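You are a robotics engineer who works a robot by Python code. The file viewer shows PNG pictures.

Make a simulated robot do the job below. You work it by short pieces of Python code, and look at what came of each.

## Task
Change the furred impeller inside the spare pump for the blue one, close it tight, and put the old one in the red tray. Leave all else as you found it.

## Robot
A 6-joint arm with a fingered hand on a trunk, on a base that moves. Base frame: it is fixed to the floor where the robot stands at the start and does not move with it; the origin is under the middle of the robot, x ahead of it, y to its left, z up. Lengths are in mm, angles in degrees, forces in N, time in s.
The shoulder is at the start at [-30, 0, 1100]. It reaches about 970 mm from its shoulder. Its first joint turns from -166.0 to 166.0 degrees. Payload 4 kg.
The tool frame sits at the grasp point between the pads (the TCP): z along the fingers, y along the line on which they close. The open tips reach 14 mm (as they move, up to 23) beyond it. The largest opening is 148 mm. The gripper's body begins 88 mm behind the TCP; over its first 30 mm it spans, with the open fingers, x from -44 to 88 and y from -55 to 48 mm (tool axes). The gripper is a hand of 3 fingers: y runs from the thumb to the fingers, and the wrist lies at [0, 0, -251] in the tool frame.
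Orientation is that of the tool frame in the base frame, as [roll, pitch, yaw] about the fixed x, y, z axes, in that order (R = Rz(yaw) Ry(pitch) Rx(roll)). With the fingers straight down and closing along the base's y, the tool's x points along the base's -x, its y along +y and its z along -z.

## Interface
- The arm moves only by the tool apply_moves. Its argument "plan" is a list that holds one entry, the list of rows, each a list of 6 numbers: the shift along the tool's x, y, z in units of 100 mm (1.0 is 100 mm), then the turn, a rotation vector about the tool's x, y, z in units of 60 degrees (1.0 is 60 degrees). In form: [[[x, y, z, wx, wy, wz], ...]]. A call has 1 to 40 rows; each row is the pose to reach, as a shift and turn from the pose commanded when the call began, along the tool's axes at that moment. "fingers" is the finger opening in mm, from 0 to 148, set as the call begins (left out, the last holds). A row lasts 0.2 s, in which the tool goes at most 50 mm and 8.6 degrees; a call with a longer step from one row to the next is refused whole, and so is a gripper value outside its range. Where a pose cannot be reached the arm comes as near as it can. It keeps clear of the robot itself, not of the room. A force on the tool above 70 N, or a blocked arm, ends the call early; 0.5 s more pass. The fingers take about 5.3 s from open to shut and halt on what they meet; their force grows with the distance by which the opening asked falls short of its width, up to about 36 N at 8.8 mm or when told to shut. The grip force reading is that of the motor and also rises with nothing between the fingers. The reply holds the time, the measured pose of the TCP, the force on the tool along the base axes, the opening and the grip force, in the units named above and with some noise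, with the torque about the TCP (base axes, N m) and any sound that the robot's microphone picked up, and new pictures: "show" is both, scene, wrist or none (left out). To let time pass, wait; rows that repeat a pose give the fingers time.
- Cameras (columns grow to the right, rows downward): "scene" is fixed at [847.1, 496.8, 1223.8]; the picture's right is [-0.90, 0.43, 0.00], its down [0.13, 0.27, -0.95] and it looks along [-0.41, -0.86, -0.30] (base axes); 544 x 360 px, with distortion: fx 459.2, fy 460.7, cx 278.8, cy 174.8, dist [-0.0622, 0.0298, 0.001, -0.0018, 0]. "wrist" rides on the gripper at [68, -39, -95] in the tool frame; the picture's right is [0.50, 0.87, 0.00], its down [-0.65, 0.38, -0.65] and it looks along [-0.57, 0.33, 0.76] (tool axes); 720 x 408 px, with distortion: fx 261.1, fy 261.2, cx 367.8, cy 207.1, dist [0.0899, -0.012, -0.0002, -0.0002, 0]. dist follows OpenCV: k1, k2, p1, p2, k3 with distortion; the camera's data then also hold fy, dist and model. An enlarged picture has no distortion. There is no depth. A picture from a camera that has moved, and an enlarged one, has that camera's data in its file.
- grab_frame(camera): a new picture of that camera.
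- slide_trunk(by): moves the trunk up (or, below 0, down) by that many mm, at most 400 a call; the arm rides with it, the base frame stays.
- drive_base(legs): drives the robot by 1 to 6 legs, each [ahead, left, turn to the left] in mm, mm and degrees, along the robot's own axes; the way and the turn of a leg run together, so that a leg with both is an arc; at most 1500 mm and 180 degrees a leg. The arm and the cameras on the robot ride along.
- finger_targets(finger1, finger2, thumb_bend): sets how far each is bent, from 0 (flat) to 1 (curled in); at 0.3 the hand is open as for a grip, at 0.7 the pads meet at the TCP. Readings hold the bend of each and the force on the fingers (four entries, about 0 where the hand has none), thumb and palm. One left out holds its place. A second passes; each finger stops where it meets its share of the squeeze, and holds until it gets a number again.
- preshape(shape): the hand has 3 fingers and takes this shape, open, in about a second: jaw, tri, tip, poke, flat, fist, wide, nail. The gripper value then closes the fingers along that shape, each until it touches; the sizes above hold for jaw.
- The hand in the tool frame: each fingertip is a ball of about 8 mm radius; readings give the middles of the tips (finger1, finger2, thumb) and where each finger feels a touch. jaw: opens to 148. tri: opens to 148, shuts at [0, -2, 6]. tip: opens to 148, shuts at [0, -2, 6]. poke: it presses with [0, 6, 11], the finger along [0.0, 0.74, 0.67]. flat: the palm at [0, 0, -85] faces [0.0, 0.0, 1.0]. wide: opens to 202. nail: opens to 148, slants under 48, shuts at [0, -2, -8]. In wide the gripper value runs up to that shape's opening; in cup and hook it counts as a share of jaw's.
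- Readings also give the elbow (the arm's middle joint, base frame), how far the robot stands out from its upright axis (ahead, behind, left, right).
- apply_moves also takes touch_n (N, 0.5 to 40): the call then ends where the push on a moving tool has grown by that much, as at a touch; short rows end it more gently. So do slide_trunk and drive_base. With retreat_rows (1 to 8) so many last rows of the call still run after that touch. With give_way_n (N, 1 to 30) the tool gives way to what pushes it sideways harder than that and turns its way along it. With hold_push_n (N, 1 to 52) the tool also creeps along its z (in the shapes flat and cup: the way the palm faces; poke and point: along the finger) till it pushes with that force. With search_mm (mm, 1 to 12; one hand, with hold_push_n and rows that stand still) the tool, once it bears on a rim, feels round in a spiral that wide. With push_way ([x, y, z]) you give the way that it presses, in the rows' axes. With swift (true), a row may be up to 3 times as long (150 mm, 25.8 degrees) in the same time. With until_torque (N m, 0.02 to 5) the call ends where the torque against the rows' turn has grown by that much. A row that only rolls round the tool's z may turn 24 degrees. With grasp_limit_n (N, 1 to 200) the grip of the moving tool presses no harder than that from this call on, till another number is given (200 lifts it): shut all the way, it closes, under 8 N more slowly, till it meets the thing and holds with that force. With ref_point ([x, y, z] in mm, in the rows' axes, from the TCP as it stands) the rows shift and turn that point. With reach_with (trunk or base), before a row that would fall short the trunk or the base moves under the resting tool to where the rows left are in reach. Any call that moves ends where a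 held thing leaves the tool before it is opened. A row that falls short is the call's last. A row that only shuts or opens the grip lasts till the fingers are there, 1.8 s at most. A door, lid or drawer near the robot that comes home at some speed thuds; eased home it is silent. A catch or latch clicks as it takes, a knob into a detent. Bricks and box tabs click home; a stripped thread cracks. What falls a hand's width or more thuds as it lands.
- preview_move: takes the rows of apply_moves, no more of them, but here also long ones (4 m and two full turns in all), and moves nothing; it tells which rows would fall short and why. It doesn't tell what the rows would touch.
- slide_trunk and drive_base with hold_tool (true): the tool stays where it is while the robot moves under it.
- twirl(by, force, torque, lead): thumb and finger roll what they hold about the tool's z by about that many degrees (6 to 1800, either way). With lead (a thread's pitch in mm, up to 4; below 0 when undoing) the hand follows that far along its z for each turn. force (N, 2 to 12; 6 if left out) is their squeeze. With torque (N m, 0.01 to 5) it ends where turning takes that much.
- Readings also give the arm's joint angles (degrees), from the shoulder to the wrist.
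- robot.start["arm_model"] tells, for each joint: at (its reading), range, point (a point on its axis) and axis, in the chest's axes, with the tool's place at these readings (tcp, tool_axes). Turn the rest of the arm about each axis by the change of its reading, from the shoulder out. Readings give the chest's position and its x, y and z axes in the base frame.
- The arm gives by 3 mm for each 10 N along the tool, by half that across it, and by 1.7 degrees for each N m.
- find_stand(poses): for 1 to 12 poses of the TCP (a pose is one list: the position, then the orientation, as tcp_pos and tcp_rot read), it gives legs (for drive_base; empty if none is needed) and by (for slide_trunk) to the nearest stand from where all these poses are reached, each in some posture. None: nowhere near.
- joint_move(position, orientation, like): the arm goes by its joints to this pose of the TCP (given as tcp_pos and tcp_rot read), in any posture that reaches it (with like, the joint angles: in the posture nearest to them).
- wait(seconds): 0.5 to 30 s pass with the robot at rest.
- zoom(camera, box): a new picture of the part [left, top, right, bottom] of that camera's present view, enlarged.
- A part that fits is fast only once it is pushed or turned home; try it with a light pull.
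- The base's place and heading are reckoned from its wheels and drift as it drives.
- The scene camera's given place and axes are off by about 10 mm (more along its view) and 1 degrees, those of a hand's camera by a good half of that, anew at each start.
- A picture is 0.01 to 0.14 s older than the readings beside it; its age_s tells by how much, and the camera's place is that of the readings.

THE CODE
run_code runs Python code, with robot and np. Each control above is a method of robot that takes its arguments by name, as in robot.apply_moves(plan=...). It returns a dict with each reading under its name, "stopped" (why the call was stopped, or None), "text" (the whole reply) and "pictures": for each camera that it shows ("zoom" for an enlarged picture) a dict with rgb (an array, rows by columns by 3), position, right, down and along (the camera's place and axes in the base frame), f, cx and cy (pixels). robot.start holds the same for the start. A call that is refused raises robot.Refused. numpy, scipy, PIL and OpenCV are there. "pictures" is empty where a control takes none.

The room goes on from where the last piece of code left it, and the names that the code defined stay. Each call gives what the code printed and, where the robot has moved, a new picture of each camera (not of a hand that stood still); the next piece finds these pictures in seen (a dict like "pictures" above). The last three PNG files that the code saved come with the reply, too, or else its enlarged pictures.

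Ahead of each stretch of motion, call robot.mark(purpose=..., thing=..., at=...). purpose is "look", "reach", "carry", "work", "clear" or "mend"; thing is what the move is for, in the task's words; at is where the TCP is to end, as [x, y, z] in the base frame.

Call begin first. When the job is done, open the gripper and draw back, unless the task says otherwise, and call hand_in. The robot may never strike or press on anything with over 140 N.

Request:
begin()

```text
The code runs in /workdir/runs/start0.
time_s: 0.0
tcp_pos: [281.4, -309.6, 1127.7]
tcp_rot: [-180.0, 0.0, 179.9]
ft_force: [0.1, -0.5, 0.5]
torque: [-0.03, -0.03, -0.01]
gripper_width: 147.9
grasp_force: 0.0
shape: jaw
bend: [0.3, 0.3, 0.3]
finger forces: [0.0, 0.0, 0.1, 0.0, 0.1, 0.1]
fingertips: [[71.3, 41.5, 5.7], [-70.7, 41.0, 6.1], [-0.1, -82.0, 5.9]]
joint angles: [49.5, 3.8, 0.0, 100.4, 7.1, 70.1, -141.6]
elbow: [68.1, -44.8, 1457.9]
trunk travel left (down, up): [-251.0, 65.0]
robot x, y, heading: [-1.6, 2.9, 0.1]
stands out: [363.0, 292.0, 334.0, 401.0]
chest position: [-60.6, -0.8, 1104.4]
chest axes: [[0.9882, 0.0, -0.1532], [0.0, 1.0, 0.0], [0.1532, 0.0, 0.9882]]
at 0 s; pictures: scene, wrist
```

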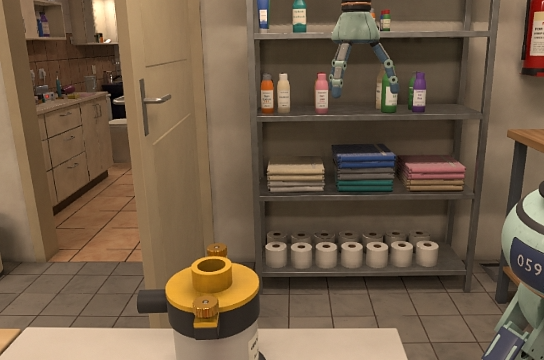

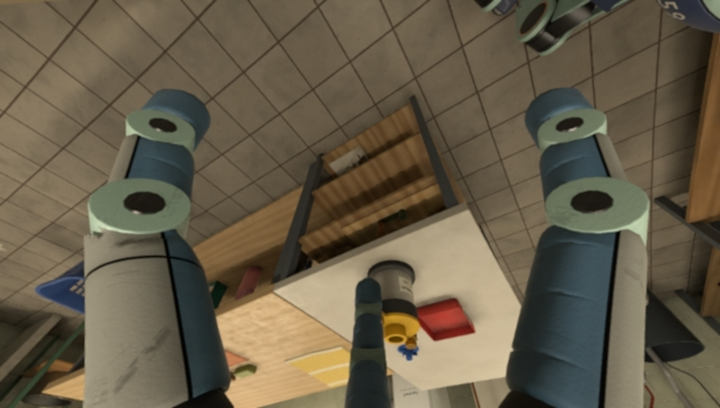

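```python
import json
from PIL import Image
print({k:v for k,v in robot.start.items() if k not in('pictures','text')})
for k,p in robot.start['pictures'].items():
    print(k,{a:b for a,b in p.items() if a!='rgb'})
z1=robot.zoom(camera='scene',box=[120,225,300,360])
z2=robot.zoom(camera='wrist',box=[340,245,500,385])
print(z1['text'],z2['text'])
```

```text
{'stopped': None, 'time_s': 0.0, 'tcp_pos': [281.4, -309.6, 1127.7], 'tcp_rot': [-180.0, 0.0, 179.9], 'ft_force': [0.1, -0.5, 0.5], 'torque': [-0.03, -0.03, -0.01], 'gripper_width': 147.9, 'grasp_force': 0.0, 'shape': 'jaw', 'bend': [0.3, 0.3, 0.3], 'finger forces': [0.0, 0.0, 0.1, 0.0, 0.1, 0.1], 'fingertips': [[71.3, 41.5, 5.7], [-70.7, 41.0, 6.1], [-0.1, -82.0, 5.9]], 'joint angles': [49.5, 3.8, 0.0, 100.4, 7.1, 70.1, -141.6], 'elbow': [68.1, -44.8, 1457.9], 'trunk travel left (down, up)': [-251.0, 65.0], 'robot x, y, heading': [-1.6, 2.9, 0.1], 'stands out': [363.0, 292.0, 334.0, 401.0], 'chest position': [-60.6, -0.8, 1104.4], 'chest axes': [[0.9882, 0.0, -0.1532], [0.0, 1.0, 0.0], [0.1532, 0.0, 0.9882]], 'arm_model': {'at': [49.48, 3.85, 0.0, 100.42, 7.13, 70.1, -141.59], 'range': [[-164.0, 164.0], [-84.0, 118.0], [0.0, 0.0], [2.0, 147.0], [-164.0, 164.0], [-115.0, 115.0], [-172.0, 172.0]], 'point': [[30.0, 0.0, -167.5], [30.0, 0.0, 0.0], [34.9, -5.7, 112.1], [71.0, -47.9, 371.0], [146.7, -136.5, 380.6], [294.7, -309.7, 322.7], [305.4, -309.7, 253.5]], 'axis': [[0.0, 0.0, -1.0], [0.7602, 0.6497, 0.0], [0.0, 0.0, 0.0], [0.7602, 0.6497, 0.0], [0.6297, -0.7367, -0.2465], [0.7742, 0.6214, 0.1202], [0.1536, -0.0001, -0.9881]], 'slides': [False, False, False, False, False, False, False], 'tcp': [333.2, -309.7, 75.0], 'tool_axes': [[-0.9881, -0.0002, -0.1536], [-0.0002, 1.0, -0.0001], [0.1536, -0.0001, -0.9881]]}}
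scene {'position': array([ 847.1,  496.8, 1223.8]), 'right': array([-0.903 ,  0.4296,  0.    ]), 'down': array([ 0.1298,  0.2728, -0.9533]), 'along': array([-0.4095, -0.8608, -0.3021]), 'f': 459.2, 'cx': 278.8, 'cy': 174.8, 'fy': 460.7, 'dist': array([-0.0622,  0.0298,  0.001 , -0.0018,  0.    ]), 'model': 'radial', 'age_s': 0.047}
wrist {'position': array([ 212.8, -347.9, 1222.5]), 'right': array([-5.001e-01,  8.660e-01,  5.000e-04]), 'down': array([0.6558, 0.3783, 0.6533]), 'along': array([ 0.5656,  0.327 , -0.7571]), 'f': 261.1, 'cx': 367.8, 'cy': 207.1, 'fy': 261.2, 'dist': array([ 0.0899, -0.012 , -0.0002, -0.0002,  0.    ]), 'model': 'radial', 'age_s': 0.035}
2.62 times; it has an f, cx and cy of its own 3.06 times; it has an f, cx and cy of its own
at 0 s; pictures: 002_zoom.png, 003_zoom.png
```

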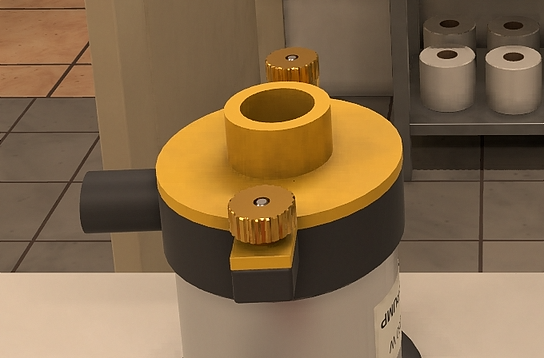

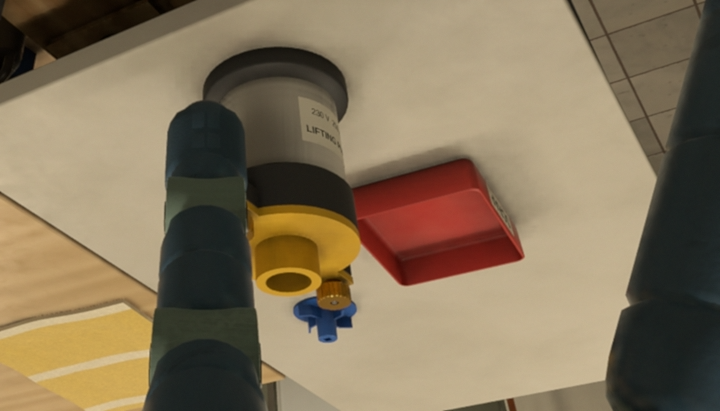

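```python
import cv2
from scipy.spatial.transform import Rotation as Rot
def ray(p,u,v):
    fy=p.get('fy',p['f'])
    if 'dist' in p and p['dist'] is not None:
        K=np.array([[p['f'],0,p['cx']],[0,fy,p['cy']],[0,0,1]])
        x,y=cv2.undistortPoints(np.array([[[u,v]]],float),K,np.array(p['dist'],float))[0,0]
    else:
        x=(u-p['cx'])/p['f'];y=(v-p['cy'])/fy
    d=np.array(p['right'])*x+np.array(p['down'])*y+np.array(p['along'])
    return np.array(p['position'],float),d/np.linalg.norm(d)
def tri(*rays):
    A=np.zeros((3,3));b=np.zeros(3)
    for o,d in rays:
        M=np.eye(3)-np.outer(d,d);A+=M;b+=M@o
    x=np.linalg.solve(A,b)
    return x,[round(float(np.linalg.norm(np.cross(x-o,d))),1) for o,d in rays]
def onz(p,u,v,z):
    o,d=ray(p,u,v);return o+d*(z-o[2])/d[2]
def proj(p,X):
    X=np.atleast_2d(X)-np.array(p['position'])
    c=np.stack([X@np.array(p['right']),X@np.array(p['down']),X@np.array(p['along'])],1)
    K=np.array([[p['f'],0,p['cx']],[0,p.get('fy',p['f']),p['cy']],[0,0,1]])
    dist=np.array(p['dist'],float) if p.get('dist') is not None else np.zeros(5)
    return cv2.projectPoints(c,np.zeros(3),np.zeros(3),K,dist)[0][:,0]
np.set_printoptions(precision=1,suppress=True)
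S0=z1['pictures']['zoom'];W0=z2['pictures']['zoom']
print({a:b for a,b in S0.items() if a!='rgb'})
print('inlet top',tri(ray(S0,277,103),ray(W0,288,281)))
print('near nut',tri(ray(S0,261,201),ray(W0,334,301)))
a=robot.zoom(camera='scene',box=[170,280,245,335])
b=robot.zoom(camera='scene',box=[175,235,255,290])
c=robot.zoom(camera='wrist',box=[375,300,485,370])
```

```text
{'position': array([ 847.1,  496.8, 1223.8]), 'right': array([-0.9,  0.4,  0. ]), 'down': array([ 0.1,  0.3, -1. ]), 'along': array([-0.4, -0.9, -0.3]), 'f': 1202.5, 'cx': 454.2, 'cy': -131.3, 'age_s': 0.047}
inlet top (array([712.4,  17.2, 959. ]), [4.5, 4.5])
near nut (array([739.2,  80.3, 951.8]), [4.3, 4.3])
at 0 s; pictures: 004_zoom.png, 005_zoom.png, 006_zoom.png
```

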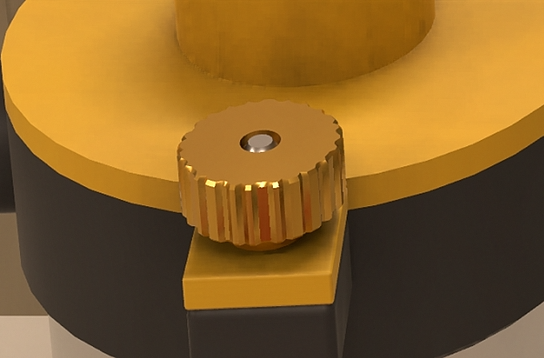

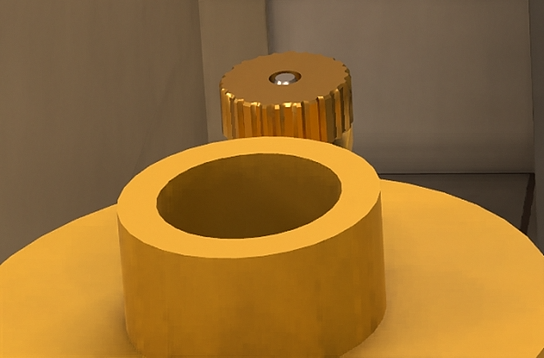

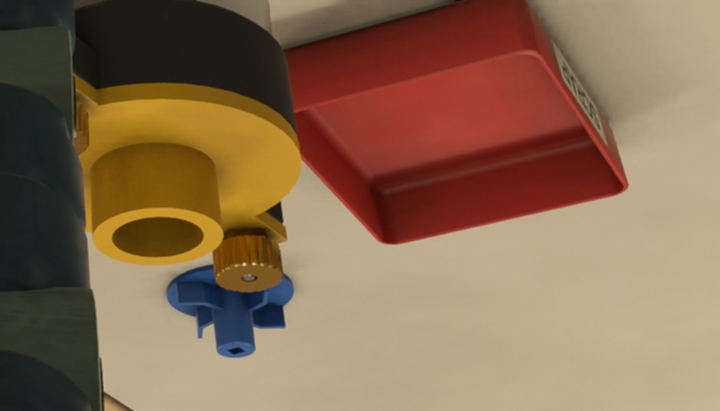

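```python
for z in (760,780,800,820):
    print(z,onz(W0,276,90,z),'blue',onz(W0,324,310,z),'tray',[onz(W0,*q,z+28) for q in [(470,163),(523,257),(403,284)]], 'edge',onz(robot.start['pictures']['scene'],397,328,z),onz(robot.start['pictures']['wrist'],467,209,z),onz(robot.start['pictures']['scene'],25,328,z),onz(robot.start['pictures']['wrist'],274,291,z))
print('far nut',onz(S0,291,58,952),'near',onz(S0,261,201,952))
print('inlet w',onz(S0,224,107,959),onz(S0,331,99,959))
print('nut w',onz(S0,228,203,952),onz(S0,295,199,952))
for yaw in (180,135,90,-135):
    print(yaw,robot.find_stand(poses=[[712,17,1060,180,0,yaw],[739,80,945,180,0,yaw],[686,-46,945,180,0,yaw]])['text'])
```

```text
760 [751.4  44.2 760. ] blue [1156.6  391.7  760. ] tray [array([725.4, 262.3, 788. ]), array([854.3, 463.1, 788. ]), array([984.7, 386.5, 788. ])] edge [399.1   6.9 760. ] [448.1  54.7 760. ] [ 952.7 -253.1  760. ] [1008.3 -229.6  760. ]
780 [728.1  27.3 780. ] blue [1115.7  359.7  780. ] tray [array([701.8, 234.2, 808. ]), array([824.7, 425.8, 808. ]), array([949.2, 352.7, 808. ])] edge [418.4  28.1 780. ] [437.9  37.3 780. ] [ 948.2 -220.8  780. ] [ 973.9 -234.7  780. ]
800 [704.8  10.3 800. ] blue [1074.9  327.7  800. ] tray [array([678.2, 206.1, 828. ]), array([795.2, 388.5, 828. ]), array([913.7, 318.9, 828. ])] edge [437.7  49.2 800. ] [427.7  19.9 800. ] [ 943.6 -188.5  800. ] [ 939.5 -239.8  800. ]
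820 [681.5  -6.7 820. ] blue [1034.1  295.7  820. ] tray [array([654.6, 178. , 848. ]), array([765.7, 351.1, 848. ]), array([878.1, 285.1, 848. ])] edge [457.1  70.3 820. ] [417.5   2.5 820. ] [ 939.  -156.1  820. ] [ 905.1 -244.9  820. ]
far nut [686.9 -29.9 952. ] near [737.3  86.2 952. ]
inlet w [733.4  17.4 959. ] [687.5  31.  959. ]
nut w [749.5  81.9 952. ] [724.5  90.6 952. ]
180 legs: [[225.0, 225.0, 0.0]]
by: 0.0
135 legs: [[225.0, 225.0, 0.0]]
by: 0.0
90 legs: [[225.0, 225.0, 0.0]]
by: 0.0
-135 legs: [[225.0, 225.0, 0.0]]
by: 0.0
at 0 s; pictures: scene, wrist
```

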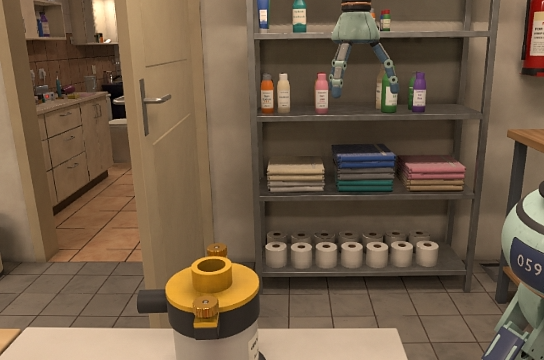

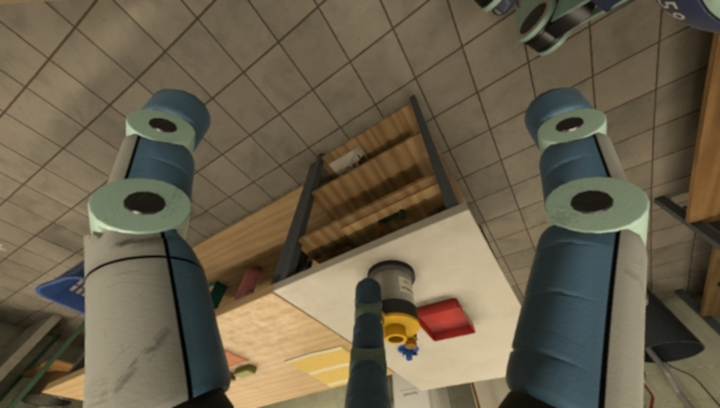

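```python
Wst=robot.start['pictures']['wrist']
def topdown(p,z,x0,x1,y0,y1,s=2,grid=100):
    xs=np.arange(x1,x0,-s);ys=np.arange(y1,y0,-s)
    X,Y=np.meshgrid(xs,ys,indexing='ij')
    P=np.stack([X.ravel(),Y.ravel(),np.full(X.size,z)],1).astype(float)
    c=(P-np.array(p['position']))
    c=np.stack([c@np.array(p['right']),c@np.array(p['down']),c@np.array(p['along'])],1)
    x=c[:,0]/c[:,2];y=c[:,1]/c[:,2];r2=x*x+y*y
    bad=(c[:,2]<=0)|(r2>3)
    if p.get('dist') is not None:
        k1,k2,p1,p2,k3=p['dist'];f=1+k1*r2+k2*r2*r2
        x,y=x*f+2*p1*x*y+p2*(r2+2*x*x),y*f+p1*(r2+2*y*y)+2*p2*x*y
    u=(x*p['f']+p['cx']);v=(y*p.get('fy',p['f'])+p['cy']);u[bad]=-10
    im=cv2.remap(p['rgb'],u.reshape(X.shape).astype(np.float32),v.reshape(X.shape).astype(np.float32),cv2.INTER_CUBIC)
    im=np.ascontiguousarray(im)
    if grid:
        for gx in range(int(np.ceil(x0/grid))*grid,int(x1),grid):
            r=int((x1-gx)/s);cv2.line(im,(0,r),(8,r),(0,255,0),1);cv2.putText(im,str(gx),(10,r+4),0,0.35,(0,255,0))
            for gy in range(int(np.ceil(y0/grid))*grid,int(y1),grid):
                cv2.circle(im,(int((y1-gy)/s),r),1,(0,255,0),-1)
        for gy in range(int(np.ceil(y0/grid))*grid,int(y1),grid):
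            c_=int((y1-gy)/s);cv2.putText(im,str(gy),(c_-10,12),0,0.35,(0,255,0))
    return im
Image.fromarray(topdown(Wst,790,0,1600,-600,1100,2)).save('top.png')
Image.fromarray(topdown(Wst,0,-700,1600,-900,1900,3,200)).save('floor.png')
a=robot.zoom(camera='wrist',box=[400,200,720,408])
Image.fromarray(a['pictures']['zoom']['rgb'][::-1,::-1]).save('z.png')
```

```text
at 0 s; pictures: top.png, floor.png, z.png
```

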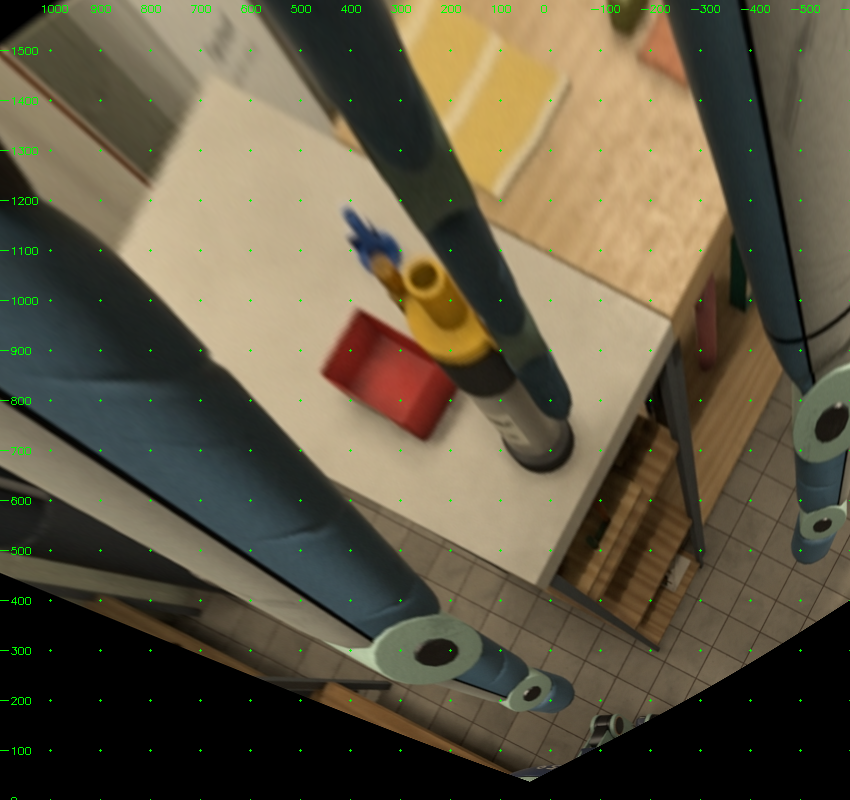

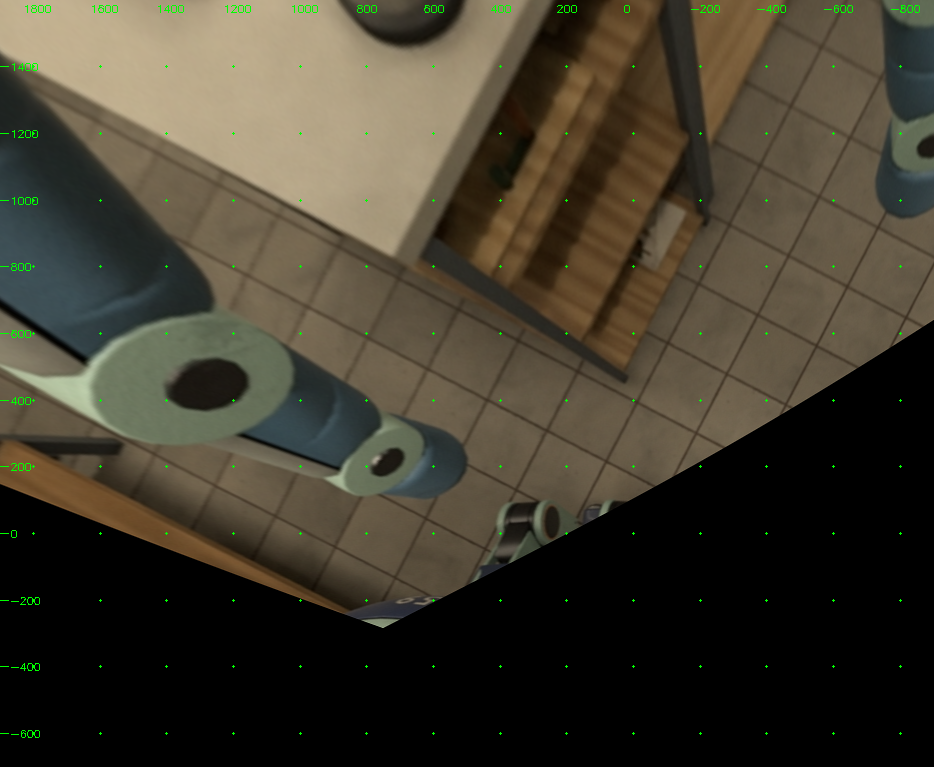

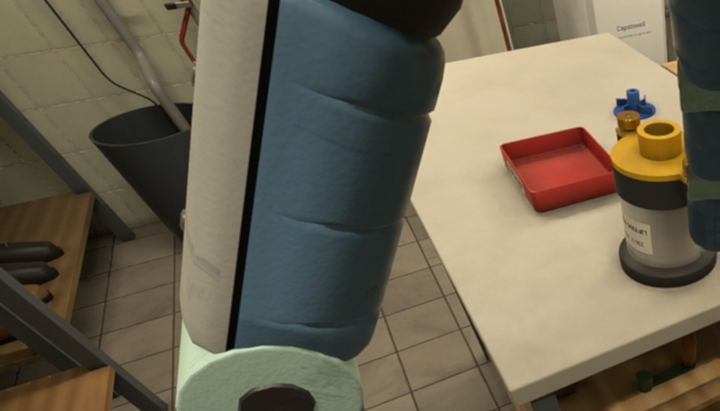

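```python
Sst=robot.start['pictures']['scene']
en=np.array([np.cos(np.radians(-27)),np.sin(np.radians(-27)),0]);et=np.array([-en[1],en[0],0]);C0=np.array([430,22,0])
def nt(p): p=np.array(list(p[:2])+[0])-C0; return round(p@en),round(p@et)
print('bench leg',onz(Sst,500,303,0),nt(onz(Sst,500,303,0)),'shelf',nt(onz(Sst,468,292,0)),nt(onz(Sst,262,294,0)),'other leg',nt([245,1540]), 'robot',nt([0,0]))
for yaw in (180,135,90,45,0,-45,-90,-135):
    pump=[[712,17,1040,180,0,yaw],[739,80,945,180,0,yaw],[686,-40,945,180,0,yaw]]
    blue=[[1095,340,825,180,0,yaw],[1095,340,900,180,0,yaw]]
    tray=[[820,285,830,180,0,yaw]]
    r1=robot.find_stand(poses=blue);r2=robot.find_stand(poses=pump+blue+tray);r3=robot.find_stand(poses=pump+tray)
    print(yaw,[r['text'].replace('\n',' ') for r in (r1,r2,r3)])
a=robot.zoom(camera='scene',box=[400,150,544,360])
a=robot.zoom(camera='wrist',box=[385,265,425,305])
Image.fromarray(a['pictures']['zoom']['rgb']).save('z.png')
a=robot.zoom(camera='wrist',box=[440,295,485,335])
Image.fromarray(a['pictures']['zoom']['rgb'][::-1,::-1]).save('z2.png')
```

```text
bench leg [-899.5 -728.3    0. ] (-844, -1272) shelf (-725, -1367) (291, -1333) other leg (-854, 1269) robot (-373, -215)
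180 ['legs: None by: None', 'legs: None by: None', 'legs: [[225.0, 225.0, 0.0]] by: 0.0']
135 ['legs: None by: None', 'legs: None by: None', 'legs: [[225.0, 225.0, 0.0]] by: 0.0']
90 ['legs: None by: None', 'legs: None by: None', 'legs: [[225.0, 225.0, 0.0]] by: 0.0']
45 ['legs: None by: None', 'legs: None by: None', 'legs: [[225.0, 225.0, 0.0]] by: 0.0']
0 ['legs: None by: None', 'legs: None by: None', 'legs: [[225.0, 225.0, 0.0]] by: 0.0']
-45 ['legs: None by: None', 'legs: None by: None', 'legs: [[225.0, 225.0, 0.0]] by: 0.0']
-90 ['legs: None by: None', 'legs: None by: None', 'legs: [[300.0, 375.0, 0.0]] by: 0.0']
-135 ['legs: None by: None', 'legs: None by: None', 'legs: [[225.0, 225.0, 0.0]] by: 0.0']
at 0 s; pictures: scene, wrist, z.png, z2.png
```

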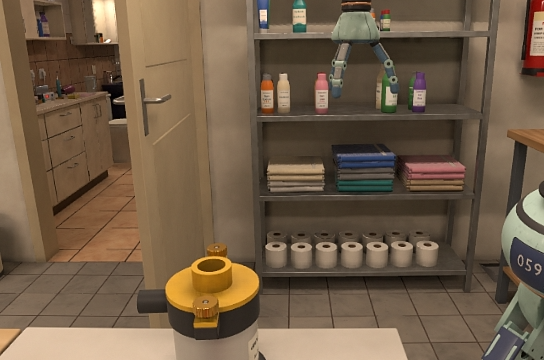

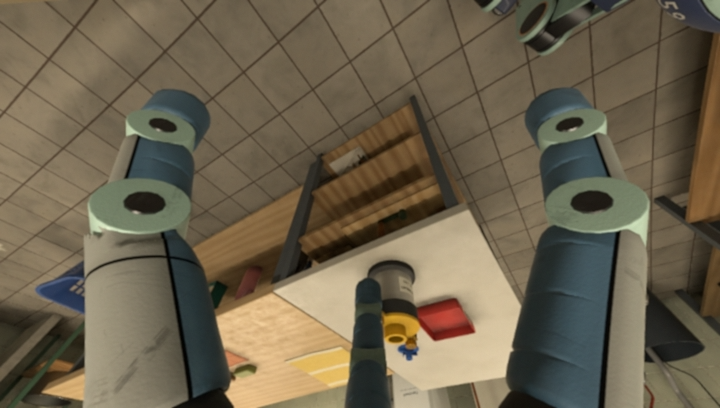

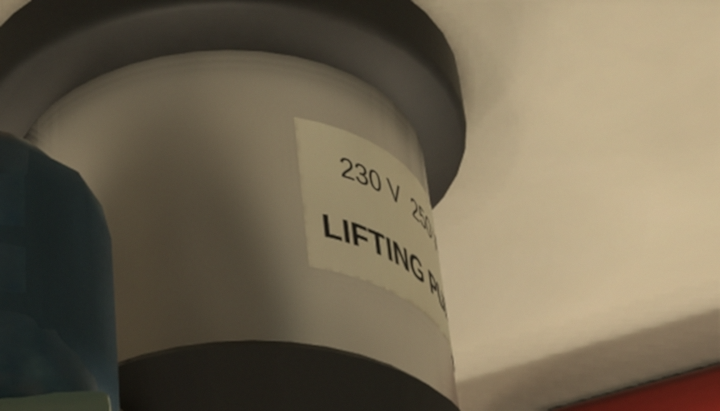

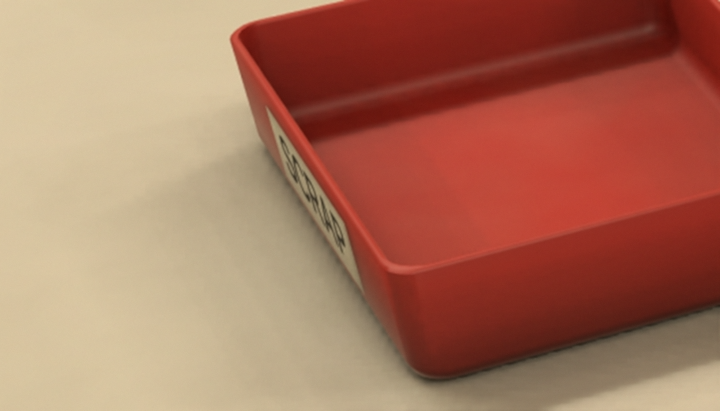

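```python
def Rm(rpy): return Rot.from_euler('xyz',rpy,degrees=True).as_matrix()
def Rdown(yaw): return Rm([180,0,yaw])
cmd={'p':np.array(robot.start['tcp_pos']),'R':Rm(robot.start['tcp_rot'])}
def row(p,R):
    d=cmd['R'].T@(np.array(p,float)-cmd['p'])/100
    w=Rot.from_matrix(cmd['R'].T@R).as_rotvec(degrees=True)/60
    return [float(x) for x in list(d)+list(w)]
for x in (650,700,750,800,850,900):
    r=robot.preview_move(plan=[[row([x,0,1000],Rdown(180)),row([x,0,835],Rdown(180))]])
    print(x,r['text'])
for n in (300,350,400,448):
  for t in (200,400,585):
    p=C0+en*n+et*t
    r=robot.find_stand(poses=[[p[0],p[1],835,180,0,180]])
    print(n,t,r['legs'],r['by'], nt(r['legs'][0]) if r['legs'] else None)
```

```text
650 every row is in reach
fingertips at the last pose, as now bent (base frame): [[578.0, 41.0, 829.0], [720.0, 42.0, 829.0], [649.0, -81.0, 829.0]]
700 would fall short: row 1, 2 (row 1: the arm is stretched; short by 30.0 mm and 0.0 degrees; the last pose is in reach with the trunk moved by 50.0 mm; with reach_with the robot looks for a place from which the rows are in reach)
fingertips at the last pose, as now bent (base frame): [[628.0, 41.0, 829.0], [770.0, 42.0, 829.0], [699.0, -81.0, 829.0]]
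750 would fall short: row 1, 2 (row 1: the arm is stretched; short by 96.0 mm and 0.0 degrees; no clear posture reaches the last pose from here; it does with the base 200.0 mm ahead and 0.0 to the left; it does with the tool turned by [0.0, -30.0, 0.0] degrees about the base axes; with reach_with the robot looks for a place from which the rows are in reach)
fingertips at the last pose, as now bent (base frame): [[678.0, 42.0, 829.0], [820.0, 42.0, 829.0], [749.0, -81.0, 829.0]]
800 would fall short: row 1, 2 (row 1: the arm is stretched; short by 158.0 mm and 0.0 degrees; no clear posture reaches the last pose from here; it does with the base 200.0 mm ahead and 0.0 to the left; with reach_with the robot looks for a place from which the rows are in reach)
fingertips at the last pose, as now bent (base frame): [[728.0, 42.0, 829.0], [870.0, 42.0, 829.0], [799.0, -81.0, 829.0]]
850 would fall short: row 1, 2 (row 1: the arm is stretched; short by 218.0 mm and 0.0 degrees; no clear posture reaches the last pose from here; it does with the base 300.0 mm ahead and 0.0 to the left; with reach_with the robot looks for a place from which the rows are in reach)
fingertips at the last pose, as now bent (base frame): [[778.0, 42.0, 829.0], [920.0, 42.0, 829.0], [849.0, -81.0, 829.0]]
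900 would fall short: row 1, 2 (row 1: the arm is stretched; short by 277.0 mm and 0.0 degrees; no clear posture reaches the last pose from here; it does with the base 300.0 mm ahead and 0.0 to the left; with reach_with the robot looks for a place from which the rows are in reach)
fingertips at the last pose, as now bent (base frame): [[828.0, 42.0, 829.0], [970.0, 42.0, 829.0], [899.0, -81.0, 829.0]]
300 200 [[375.0, -300.0, 0.0]] 0.0 (97, -312)
300 400 [[300.0, 375.0, 0.0]] 0.0 (-276, 256)
300 585 [[450.0, 675.0, 0.0]] 0.0 (-279, 591)
350 200 [[450.0, -300.0, 0.0]] 0.0 (164, -278)
350 400 [[300.0, 375.0, 0.0]] 0.0 (-276, 256)
350 585 [[450.0, 675.0, 0.0]] 0.0 (-279, 591)
400 200 [[450.0, -300.0, 0.0]] 0.0 (164, -278)
400 400 [[375.0, 525.0, 0.0], [0.0, 0.0, 60.0]] 0.0 (-277, 423)
400 585 [[450.0, 675.0, 0.0], [0.0, 0.0, 60.0]] 0.0 (-279, 591)
448 200 [[450.0, -300.0, 0.0]] 0.0 (164, -278)
448 400 [[675.0, -450.0, 0.0], [0.0, 0.0, -90.0]] 0.0 (433, -309)
448 585 None None None
at 0 s; pictures: scene, wrist
```

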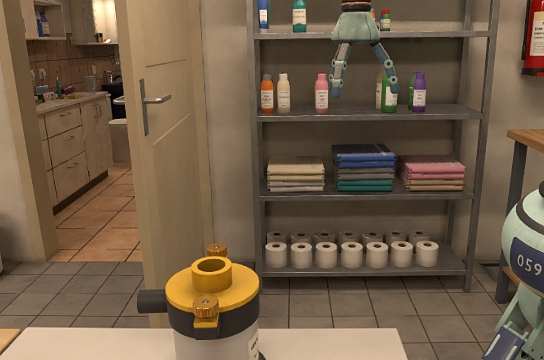

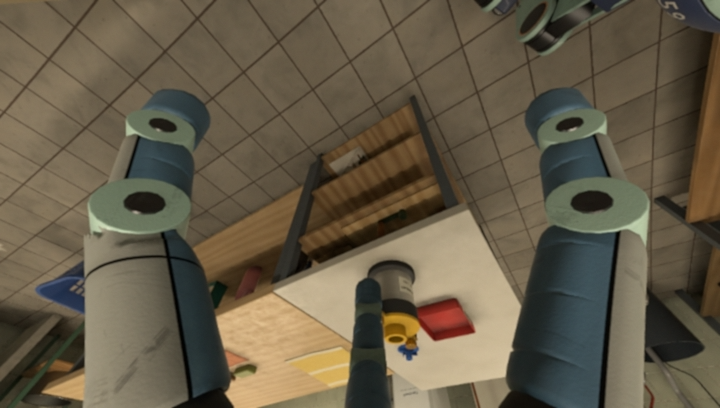

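```python
def zs(cam,box,name=None,flip=False):
    p=robot.zoom(camera=cam,box=[int(round(b)) for b in box])['pictures']['zoom']
    if name: Image.fromarray(p['rgb'][::-1,::-1] if flip else p['rgb']).save(name)
    return p
zs('scene',[420,170,544,360],'a.png');zs('wrist',[460,0,720,110],'b.png');B0=zs('wrist',[392,340,425,365],'c.png')
```

```text
at 0 s; pictures: a.png, b.png, c.png
```

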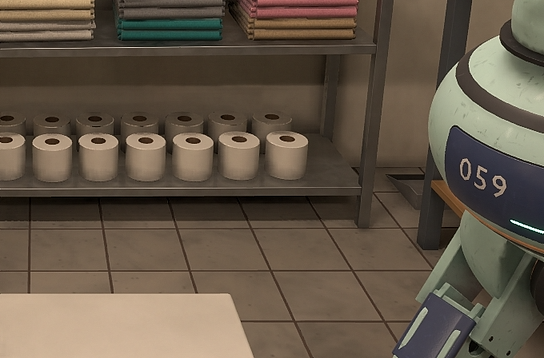

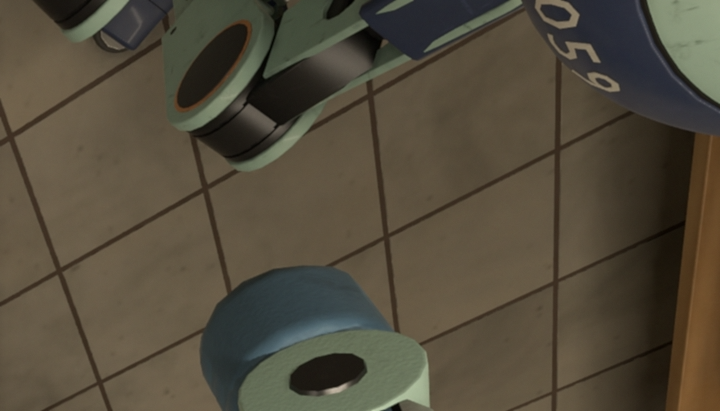

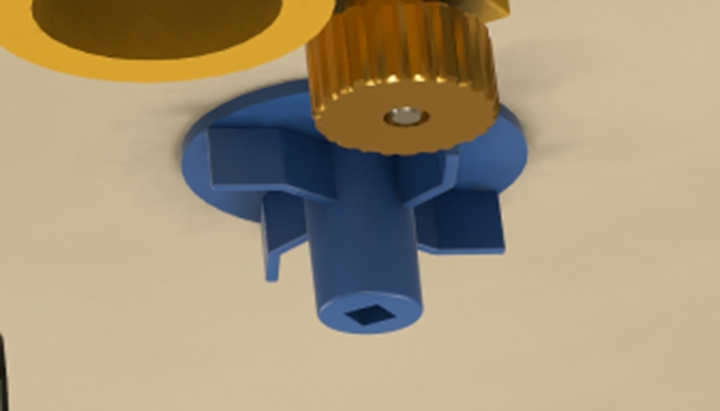

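```python
def show(r,keys=('stopped','tcp_pos','tcp_rot','ft_force','torque','gripper_width','grasp_force','finger forces','joint angles')):
    print({k:r.get(k) for k in keys})
robot.mark(purpose='reach',thing='spare pump',at=[641,185,1128])
r=robot.drive_base(legs=[[360,493,0]])
print(r['text'])
```

```text
time_s: 5.0
tcp_pos: [642.1, 183.6, 1127.6]
tcp_rot: [-180.0, 0.0, 179.8]
ft_force: [-0.5, 0.1, 0.0]
torque: [-0.01, -0.01, -0.02]
gripper_width: 147.9
grasp_force: 0.0
shape: jaw
bend: [0.3, 0.3, 0.3]
finger forces: [0.0, 0.0, 0.0, 0.1, 0.0, 0.0]
fingertips: [[71.3, 41.5, 5.7], [-70.7, 41.0, 6.1], [-0.1, -82.0, 5.9]]
joint angles: [49.5, 3.9, 0.0, 100.4, 7.1, 70.1, -141.6]
elbow: [428.2, 445.2, 1460.4]
trunk travel left (down, up): [-251.0, 65.0]
robot x, y, heading: [363.4, 491.7, 0.1]
stands out: [363.0, 292.0, 334.0, 400.0]
chest position: [302.1, 493.8, 1104.3]
chest axes: [[0.9882, -0.0026, -0.1532], [0.0026, 1.0, -0.0002], [0.1532, -0.0002, 0.9882]]
at 5 s; pictures: scene, wrist
```

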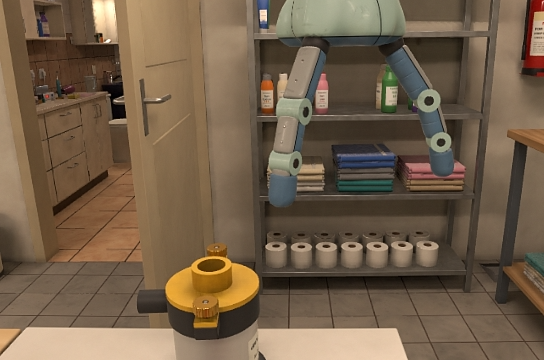

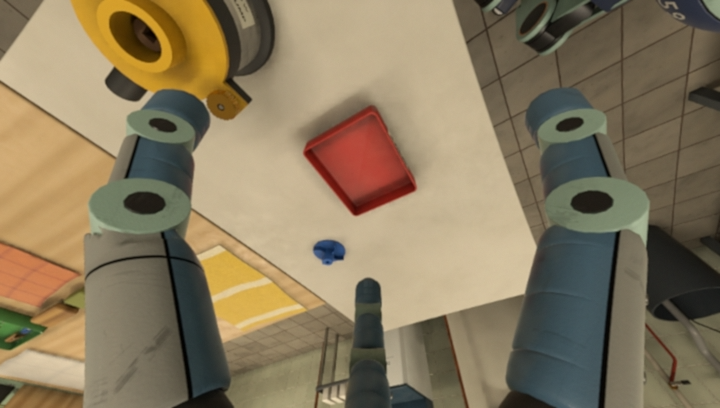

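```python
W1=seen['wrist'];S1=seen['scene'];st1=r
P1=zs('wrist',[90,0,290,125],'a.png');B1=zs('wrist',[300,232,360,272],'b.png');T1=zs('wrist',[270,100,460,220],'c.png')
np.set_printoptions(precision=2,suppress=True)
print({a:b for a,b in W1.items() if a!='rgb'})
```

```text
{'position': array([ 573.6,  145.4, 1222.2]), 'right': array([-0.5 ,  0.87, -0.  ]), 'down': array([0.66, 0.38, 0.65]), 'along': array([ 0.57,  0.32, -0.76]), 'f': 261.1, 'cx': 367.8, 'cy': 207.1, 'fy': 261.2, 'dist': array([ 0.09, -0.01, -0.  , -0.  ,  0.  ]), 'model': 'radial', 'age_s': 0.038}
at 5 s; pictures: a.png, b.png, c.png
```

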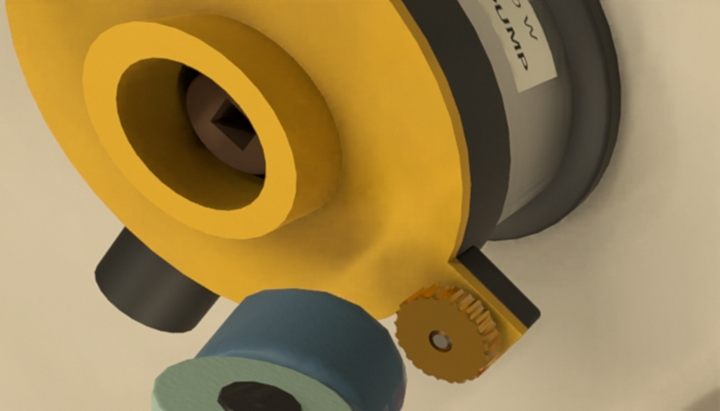

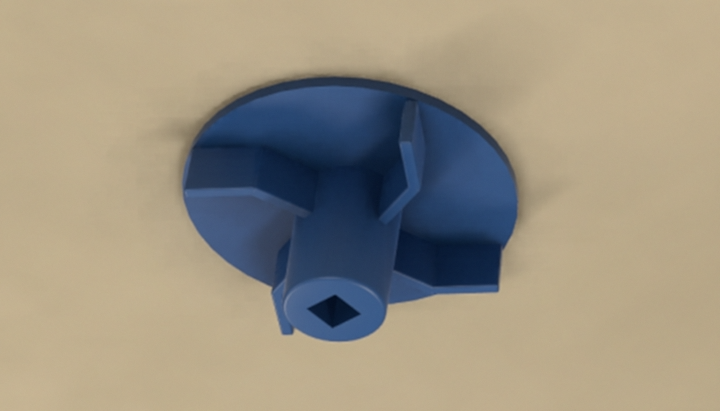

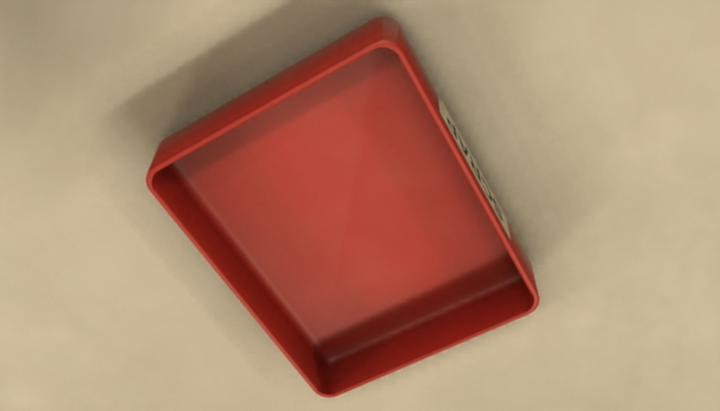

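```python
np.set_printoptions(precision=1,suppress=True)
print('nutA',tri(ray(S0,261,201),ray(P1,441,341)),tri(ray(B0,406,116),ray(P1,441,341)))
print('inlet',tri(ray(S0,277,103),ray(P1,191,135)),tri(ray(W0,288,281),ray(P1,191,135)))
print('blue top',tri(ray(B0,370,315),ray(B1,334,311)),'base',tri(ray(B0,355,155),ray(B1,350,196)))
for a,b in [((470,161),(391,42)),((523,257),(538,304)),((403,285),(327,396))]:
    print('tray',tri(ray(W0,*a),ray(T1,*b)))
print(tri(ray(Wst,274,291),ray(W1,0,80)))
tips=np.array(st1['tcp_pos'])+np.array(st1['fingertips'])@Rm(st1['tcp_rot']).T
Z=zs('scene',[250,100,480,220])
im=Z['rgb'].copy()
for q in proj(Z,tips): cv2.circle(im,tuple(int(x) for x in q),3,(255,0,0),-1)
Image.fromarray(im).save('a.png')
im=W1['rgb'].copy()
for q in proj(W1,tips): cv2.circle(im,tuple(int(x) for x in q),3,(255,0,0),-1)
Image.fromarray(im).save('b.png')
```

```text
nutA (array([735.8,  68.7, 944.1]), [4.1, 4.1]) (array([730.8,  70. , 960.5]), [0.9, 0.9])
inlet (array([707.9,   3.1, 950.8]), [4.0, 4.0]) (array([704.3,   7.6, 966.6]), [0.8, 0.8])
blue top (array([1050.4,  310. ,  845.6]), [0.6, 0.6]) base (array([1050.3,  310.1,  811.9]), [0.1, 0.1])
tray (array([706.7, 235.9, 804.1]), [3.2, 3.2])
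tray (array([777.7, 364.8, 840.5]), [0.9, 0.9])
tray (array([892.2, 298.9, 840.7]), [0.6, 0.6])
(array([ 949.1, -238.2,  793.9]), [0.5, 0.5])
at 5 s; pictures: a.png, b.png
```

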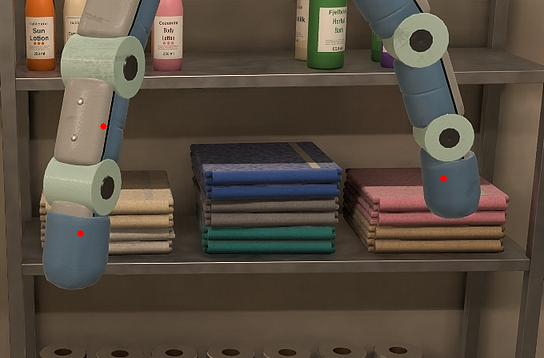

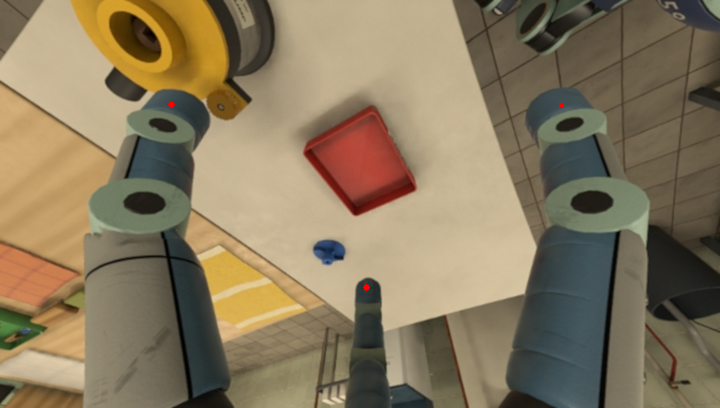

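```python
last=st1
LOG=[]
def upd(r):
    global last
    last=r;LOG.append({k:v for k,v in r.items() if k!='pictures'})
    cmd['p']=np.array(r['tcp_pos'],float);cmd['R']=Rm(r['tcp_rot'])
    return r
upd(st1)
from scipy.spatial.transform import Slerp
def path(wps,v=40,w=7.5,blend=0,ease=True):
    """wps: list of (p,R or None). returns rows; v mm/row, w deg/row"""
    P=[cmd['p']];Rs=[cmd['R']]
    for p,R in wps:
        P.append(np.array(p,float));Rs.append(Rs[-1] if R is None else R)
    L=[max(np.linalg.norm(P[i+1]-P[i])/v,np.degrees(Rot.from_matrix(Rs[i].T@Rs[i+1]).magnitude())/w,1e-3) for i in range(len(P)-1)]
    T=np.r_[0,np.cumsum(L)];sl=Slerp(T,Rot.from_matrix(Rs));P=np.array(P)
    def pos(s): return np.array([np.interp(s,T,P[:,k]) for k in range(3)])
    n=int(np.ceil(T[-1]))
    wt=np.ones(n)
    if ease and T[-1]>1.0: wt=np.r_[0.3,0.7,np.ones(max(n-2,0)),0.7,0.3]
    ss=np.minimum(np.cumsum(wt)/wt.sum()*T[-1],T[-1])
    rows=[]
    for s in ss:
        b=min(blend,s,T[-1]-s)
        p=np.mean([pos(x) for x in np.linspace(s-b,s+b,9)],0)
        rows.append(row(p,sl(s).as_matrix()))
    return rows
def go(wps,v=40,w=7.5,blend=0,ease=True,pre=0,post=0,quiet=False,**kw):
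    rows=path(wps,v,w,blend,ease)
    rows=[[0.]*6]*pre+rows+[rows[-1]]*post
    r=upd(robot.apply_moves(plan=[rows],**kw))
    if not quiet: show(r)
    return r
def pv(wps):
    print(robot.preview_move(plan=[[row(p,R) for p,R in wps]])['text'].split('\nfingertips')[0])
pv([([731,70,1030],Rdown(97)),([731,70,962],Rdown(97))])
pv([([731,70,1030],Rdown(97)),([680,-50,1030],Rdown(37)),([680,-50,962],Rdown(37))])
pv([([731,70,1030],Rdown(97)),([680,-50,1030],Rdown(157)),([680,-50,962],Rdown(157))])
pv([([731,70,1030],Rdown(97)),([705,8,1060],Rdown(97)),([705,8,940],Rdown(97))])
pv([([731,70,1030],Rdown(97)),([1055,313,900],Rdown(97)),([1055,313,845],Rdown(97))])
print(robot.find_stand(poses=[[1055,313,900,180,0,97],[1055,313,845,180,0,97],[680,-50,1030,180,0,37]])['text'])
```

```text
every row is in reach
every row is in reach
every row is in reach
every row is in reach
would fall short: row 2, 3 (row 2: the arm is stretched; short by 40.0 mm and 0.0 degrees; no clear posture reaches the last pose from here; it does with the base 100.0 mm ahead and 0.0 to the left; it does with the tool turned by [4.0, -30.0, 0.0] degrees about the base axes; with reach_with the robot looks for a place from which the rows are in reach)
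legs: None
by: None
at 5 s; pictures: scene, wrist
```

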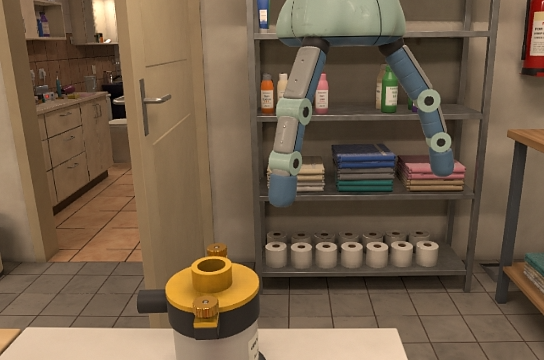

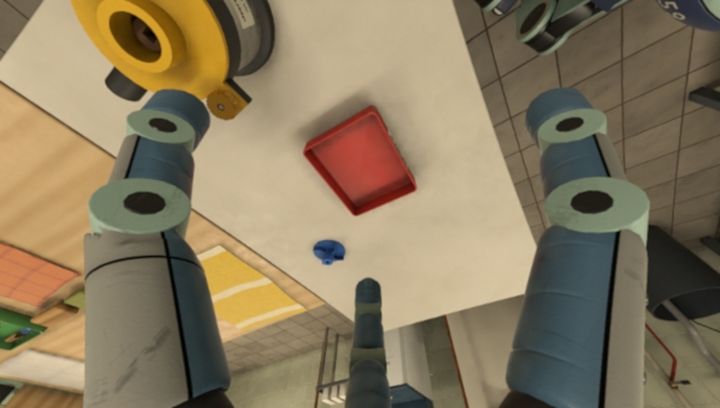

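```python
robot.mark(purpose='reach',thing='near nut of the pump cover',at=[731,70,1020])
r=upd(robot.preshape(shape='tip'))
r=go([([731,70,1020],Rdown(97))],fingers=50,v=25,w=6.5)
print(r['text'])
```

```text
{'stopped': None, 'tcp_pos': [730.9, 69.7, 1019.7], 'tcp_rot': [-180.0, -0.2, 97.1], 'ft_force': [0.6, 0.3, -0.5], 'torque': [0.01, -0.01, 0.03], 'gripper_width': 48.9, 'grasp_force': 0.1, 'finger forces': [0.0, 0.1, 0.0, 0.1, 0.0, 0.1], 'joint angles': [48.9, 30.6, 0.0, 77.9, 7.4, 66.1, -59.0]}
time_s: 9.3
tcp_pos: [730.9, 69.7, 1019.7]
tcp_rot: [-180.0, -0.2, 97.1]
ft_force: [0.6, 0.3, -0.5]
torque: [0.01, -0.01, 0.03]
gripper_width: 48.9
grasp_force: 0.1
shape: tip
bend: [0.57, 0.57, 0.56]
finger forces: [0.0, 0.1, 0.0, 0.1, 0.0, 0.1]
fingertips: [[27.5, 16.4, 5.6], [-27.7, 15.3, 6.2], [-0.1, -33.0, 5.4]]
joint angles: [48.9, 30.6, 0.0, 77.9, 7.4, 66.1, -59.0]
elbow: [522.5, 324.2, 1374.3]
joints allow a turn about the tool's z of: [230.0, -110.0]
trunk travel left (down, up): [-251.0, 65.0]
robot x, y, heading: [363.5, 491.9, 0.1]
stands out: [426.0, 292.0, 333.0, 485.0]
chest position: [302.1, 493.6, 1104.3]
chest axes: [[0.9882, -0.0026, -0.1532], [0.0026, 1.0, 0.0001], [0.1532, -0.0005, 0.9882]]
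at 9 s; pictures: scene, wrist
```

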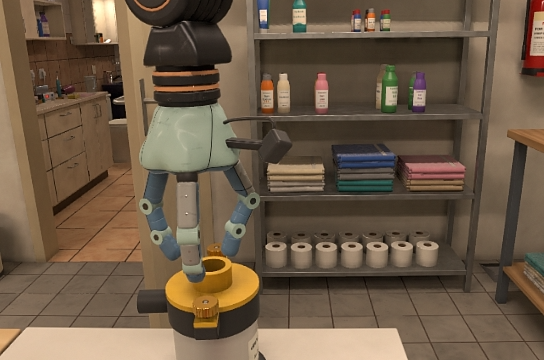

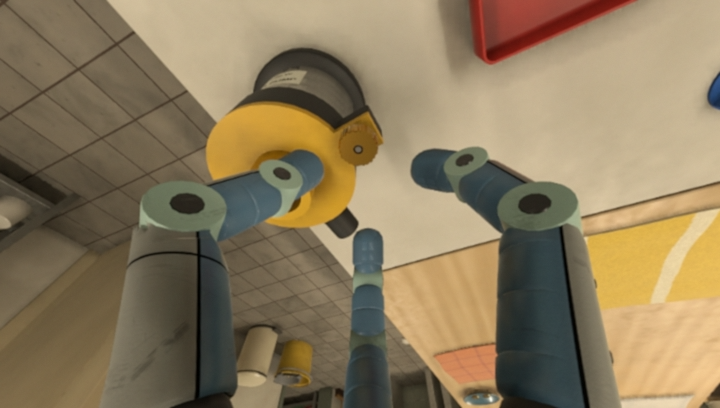

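```python
W2=seen['wrist'];st2=last
Z2=zs('scene',[140,215,270,335],'a.png');P2=zs('wrist',[290,100,460,260],'b.png');N2=zs('wrist',[325,115,395,175],'c.png')
print(Z2['rgb'].shape,P2['rgb'].shape)
```

```text
(358, 544, 3) (411, 720, 3)
at 9 s; pictures: a.png, b.png, c.png
```

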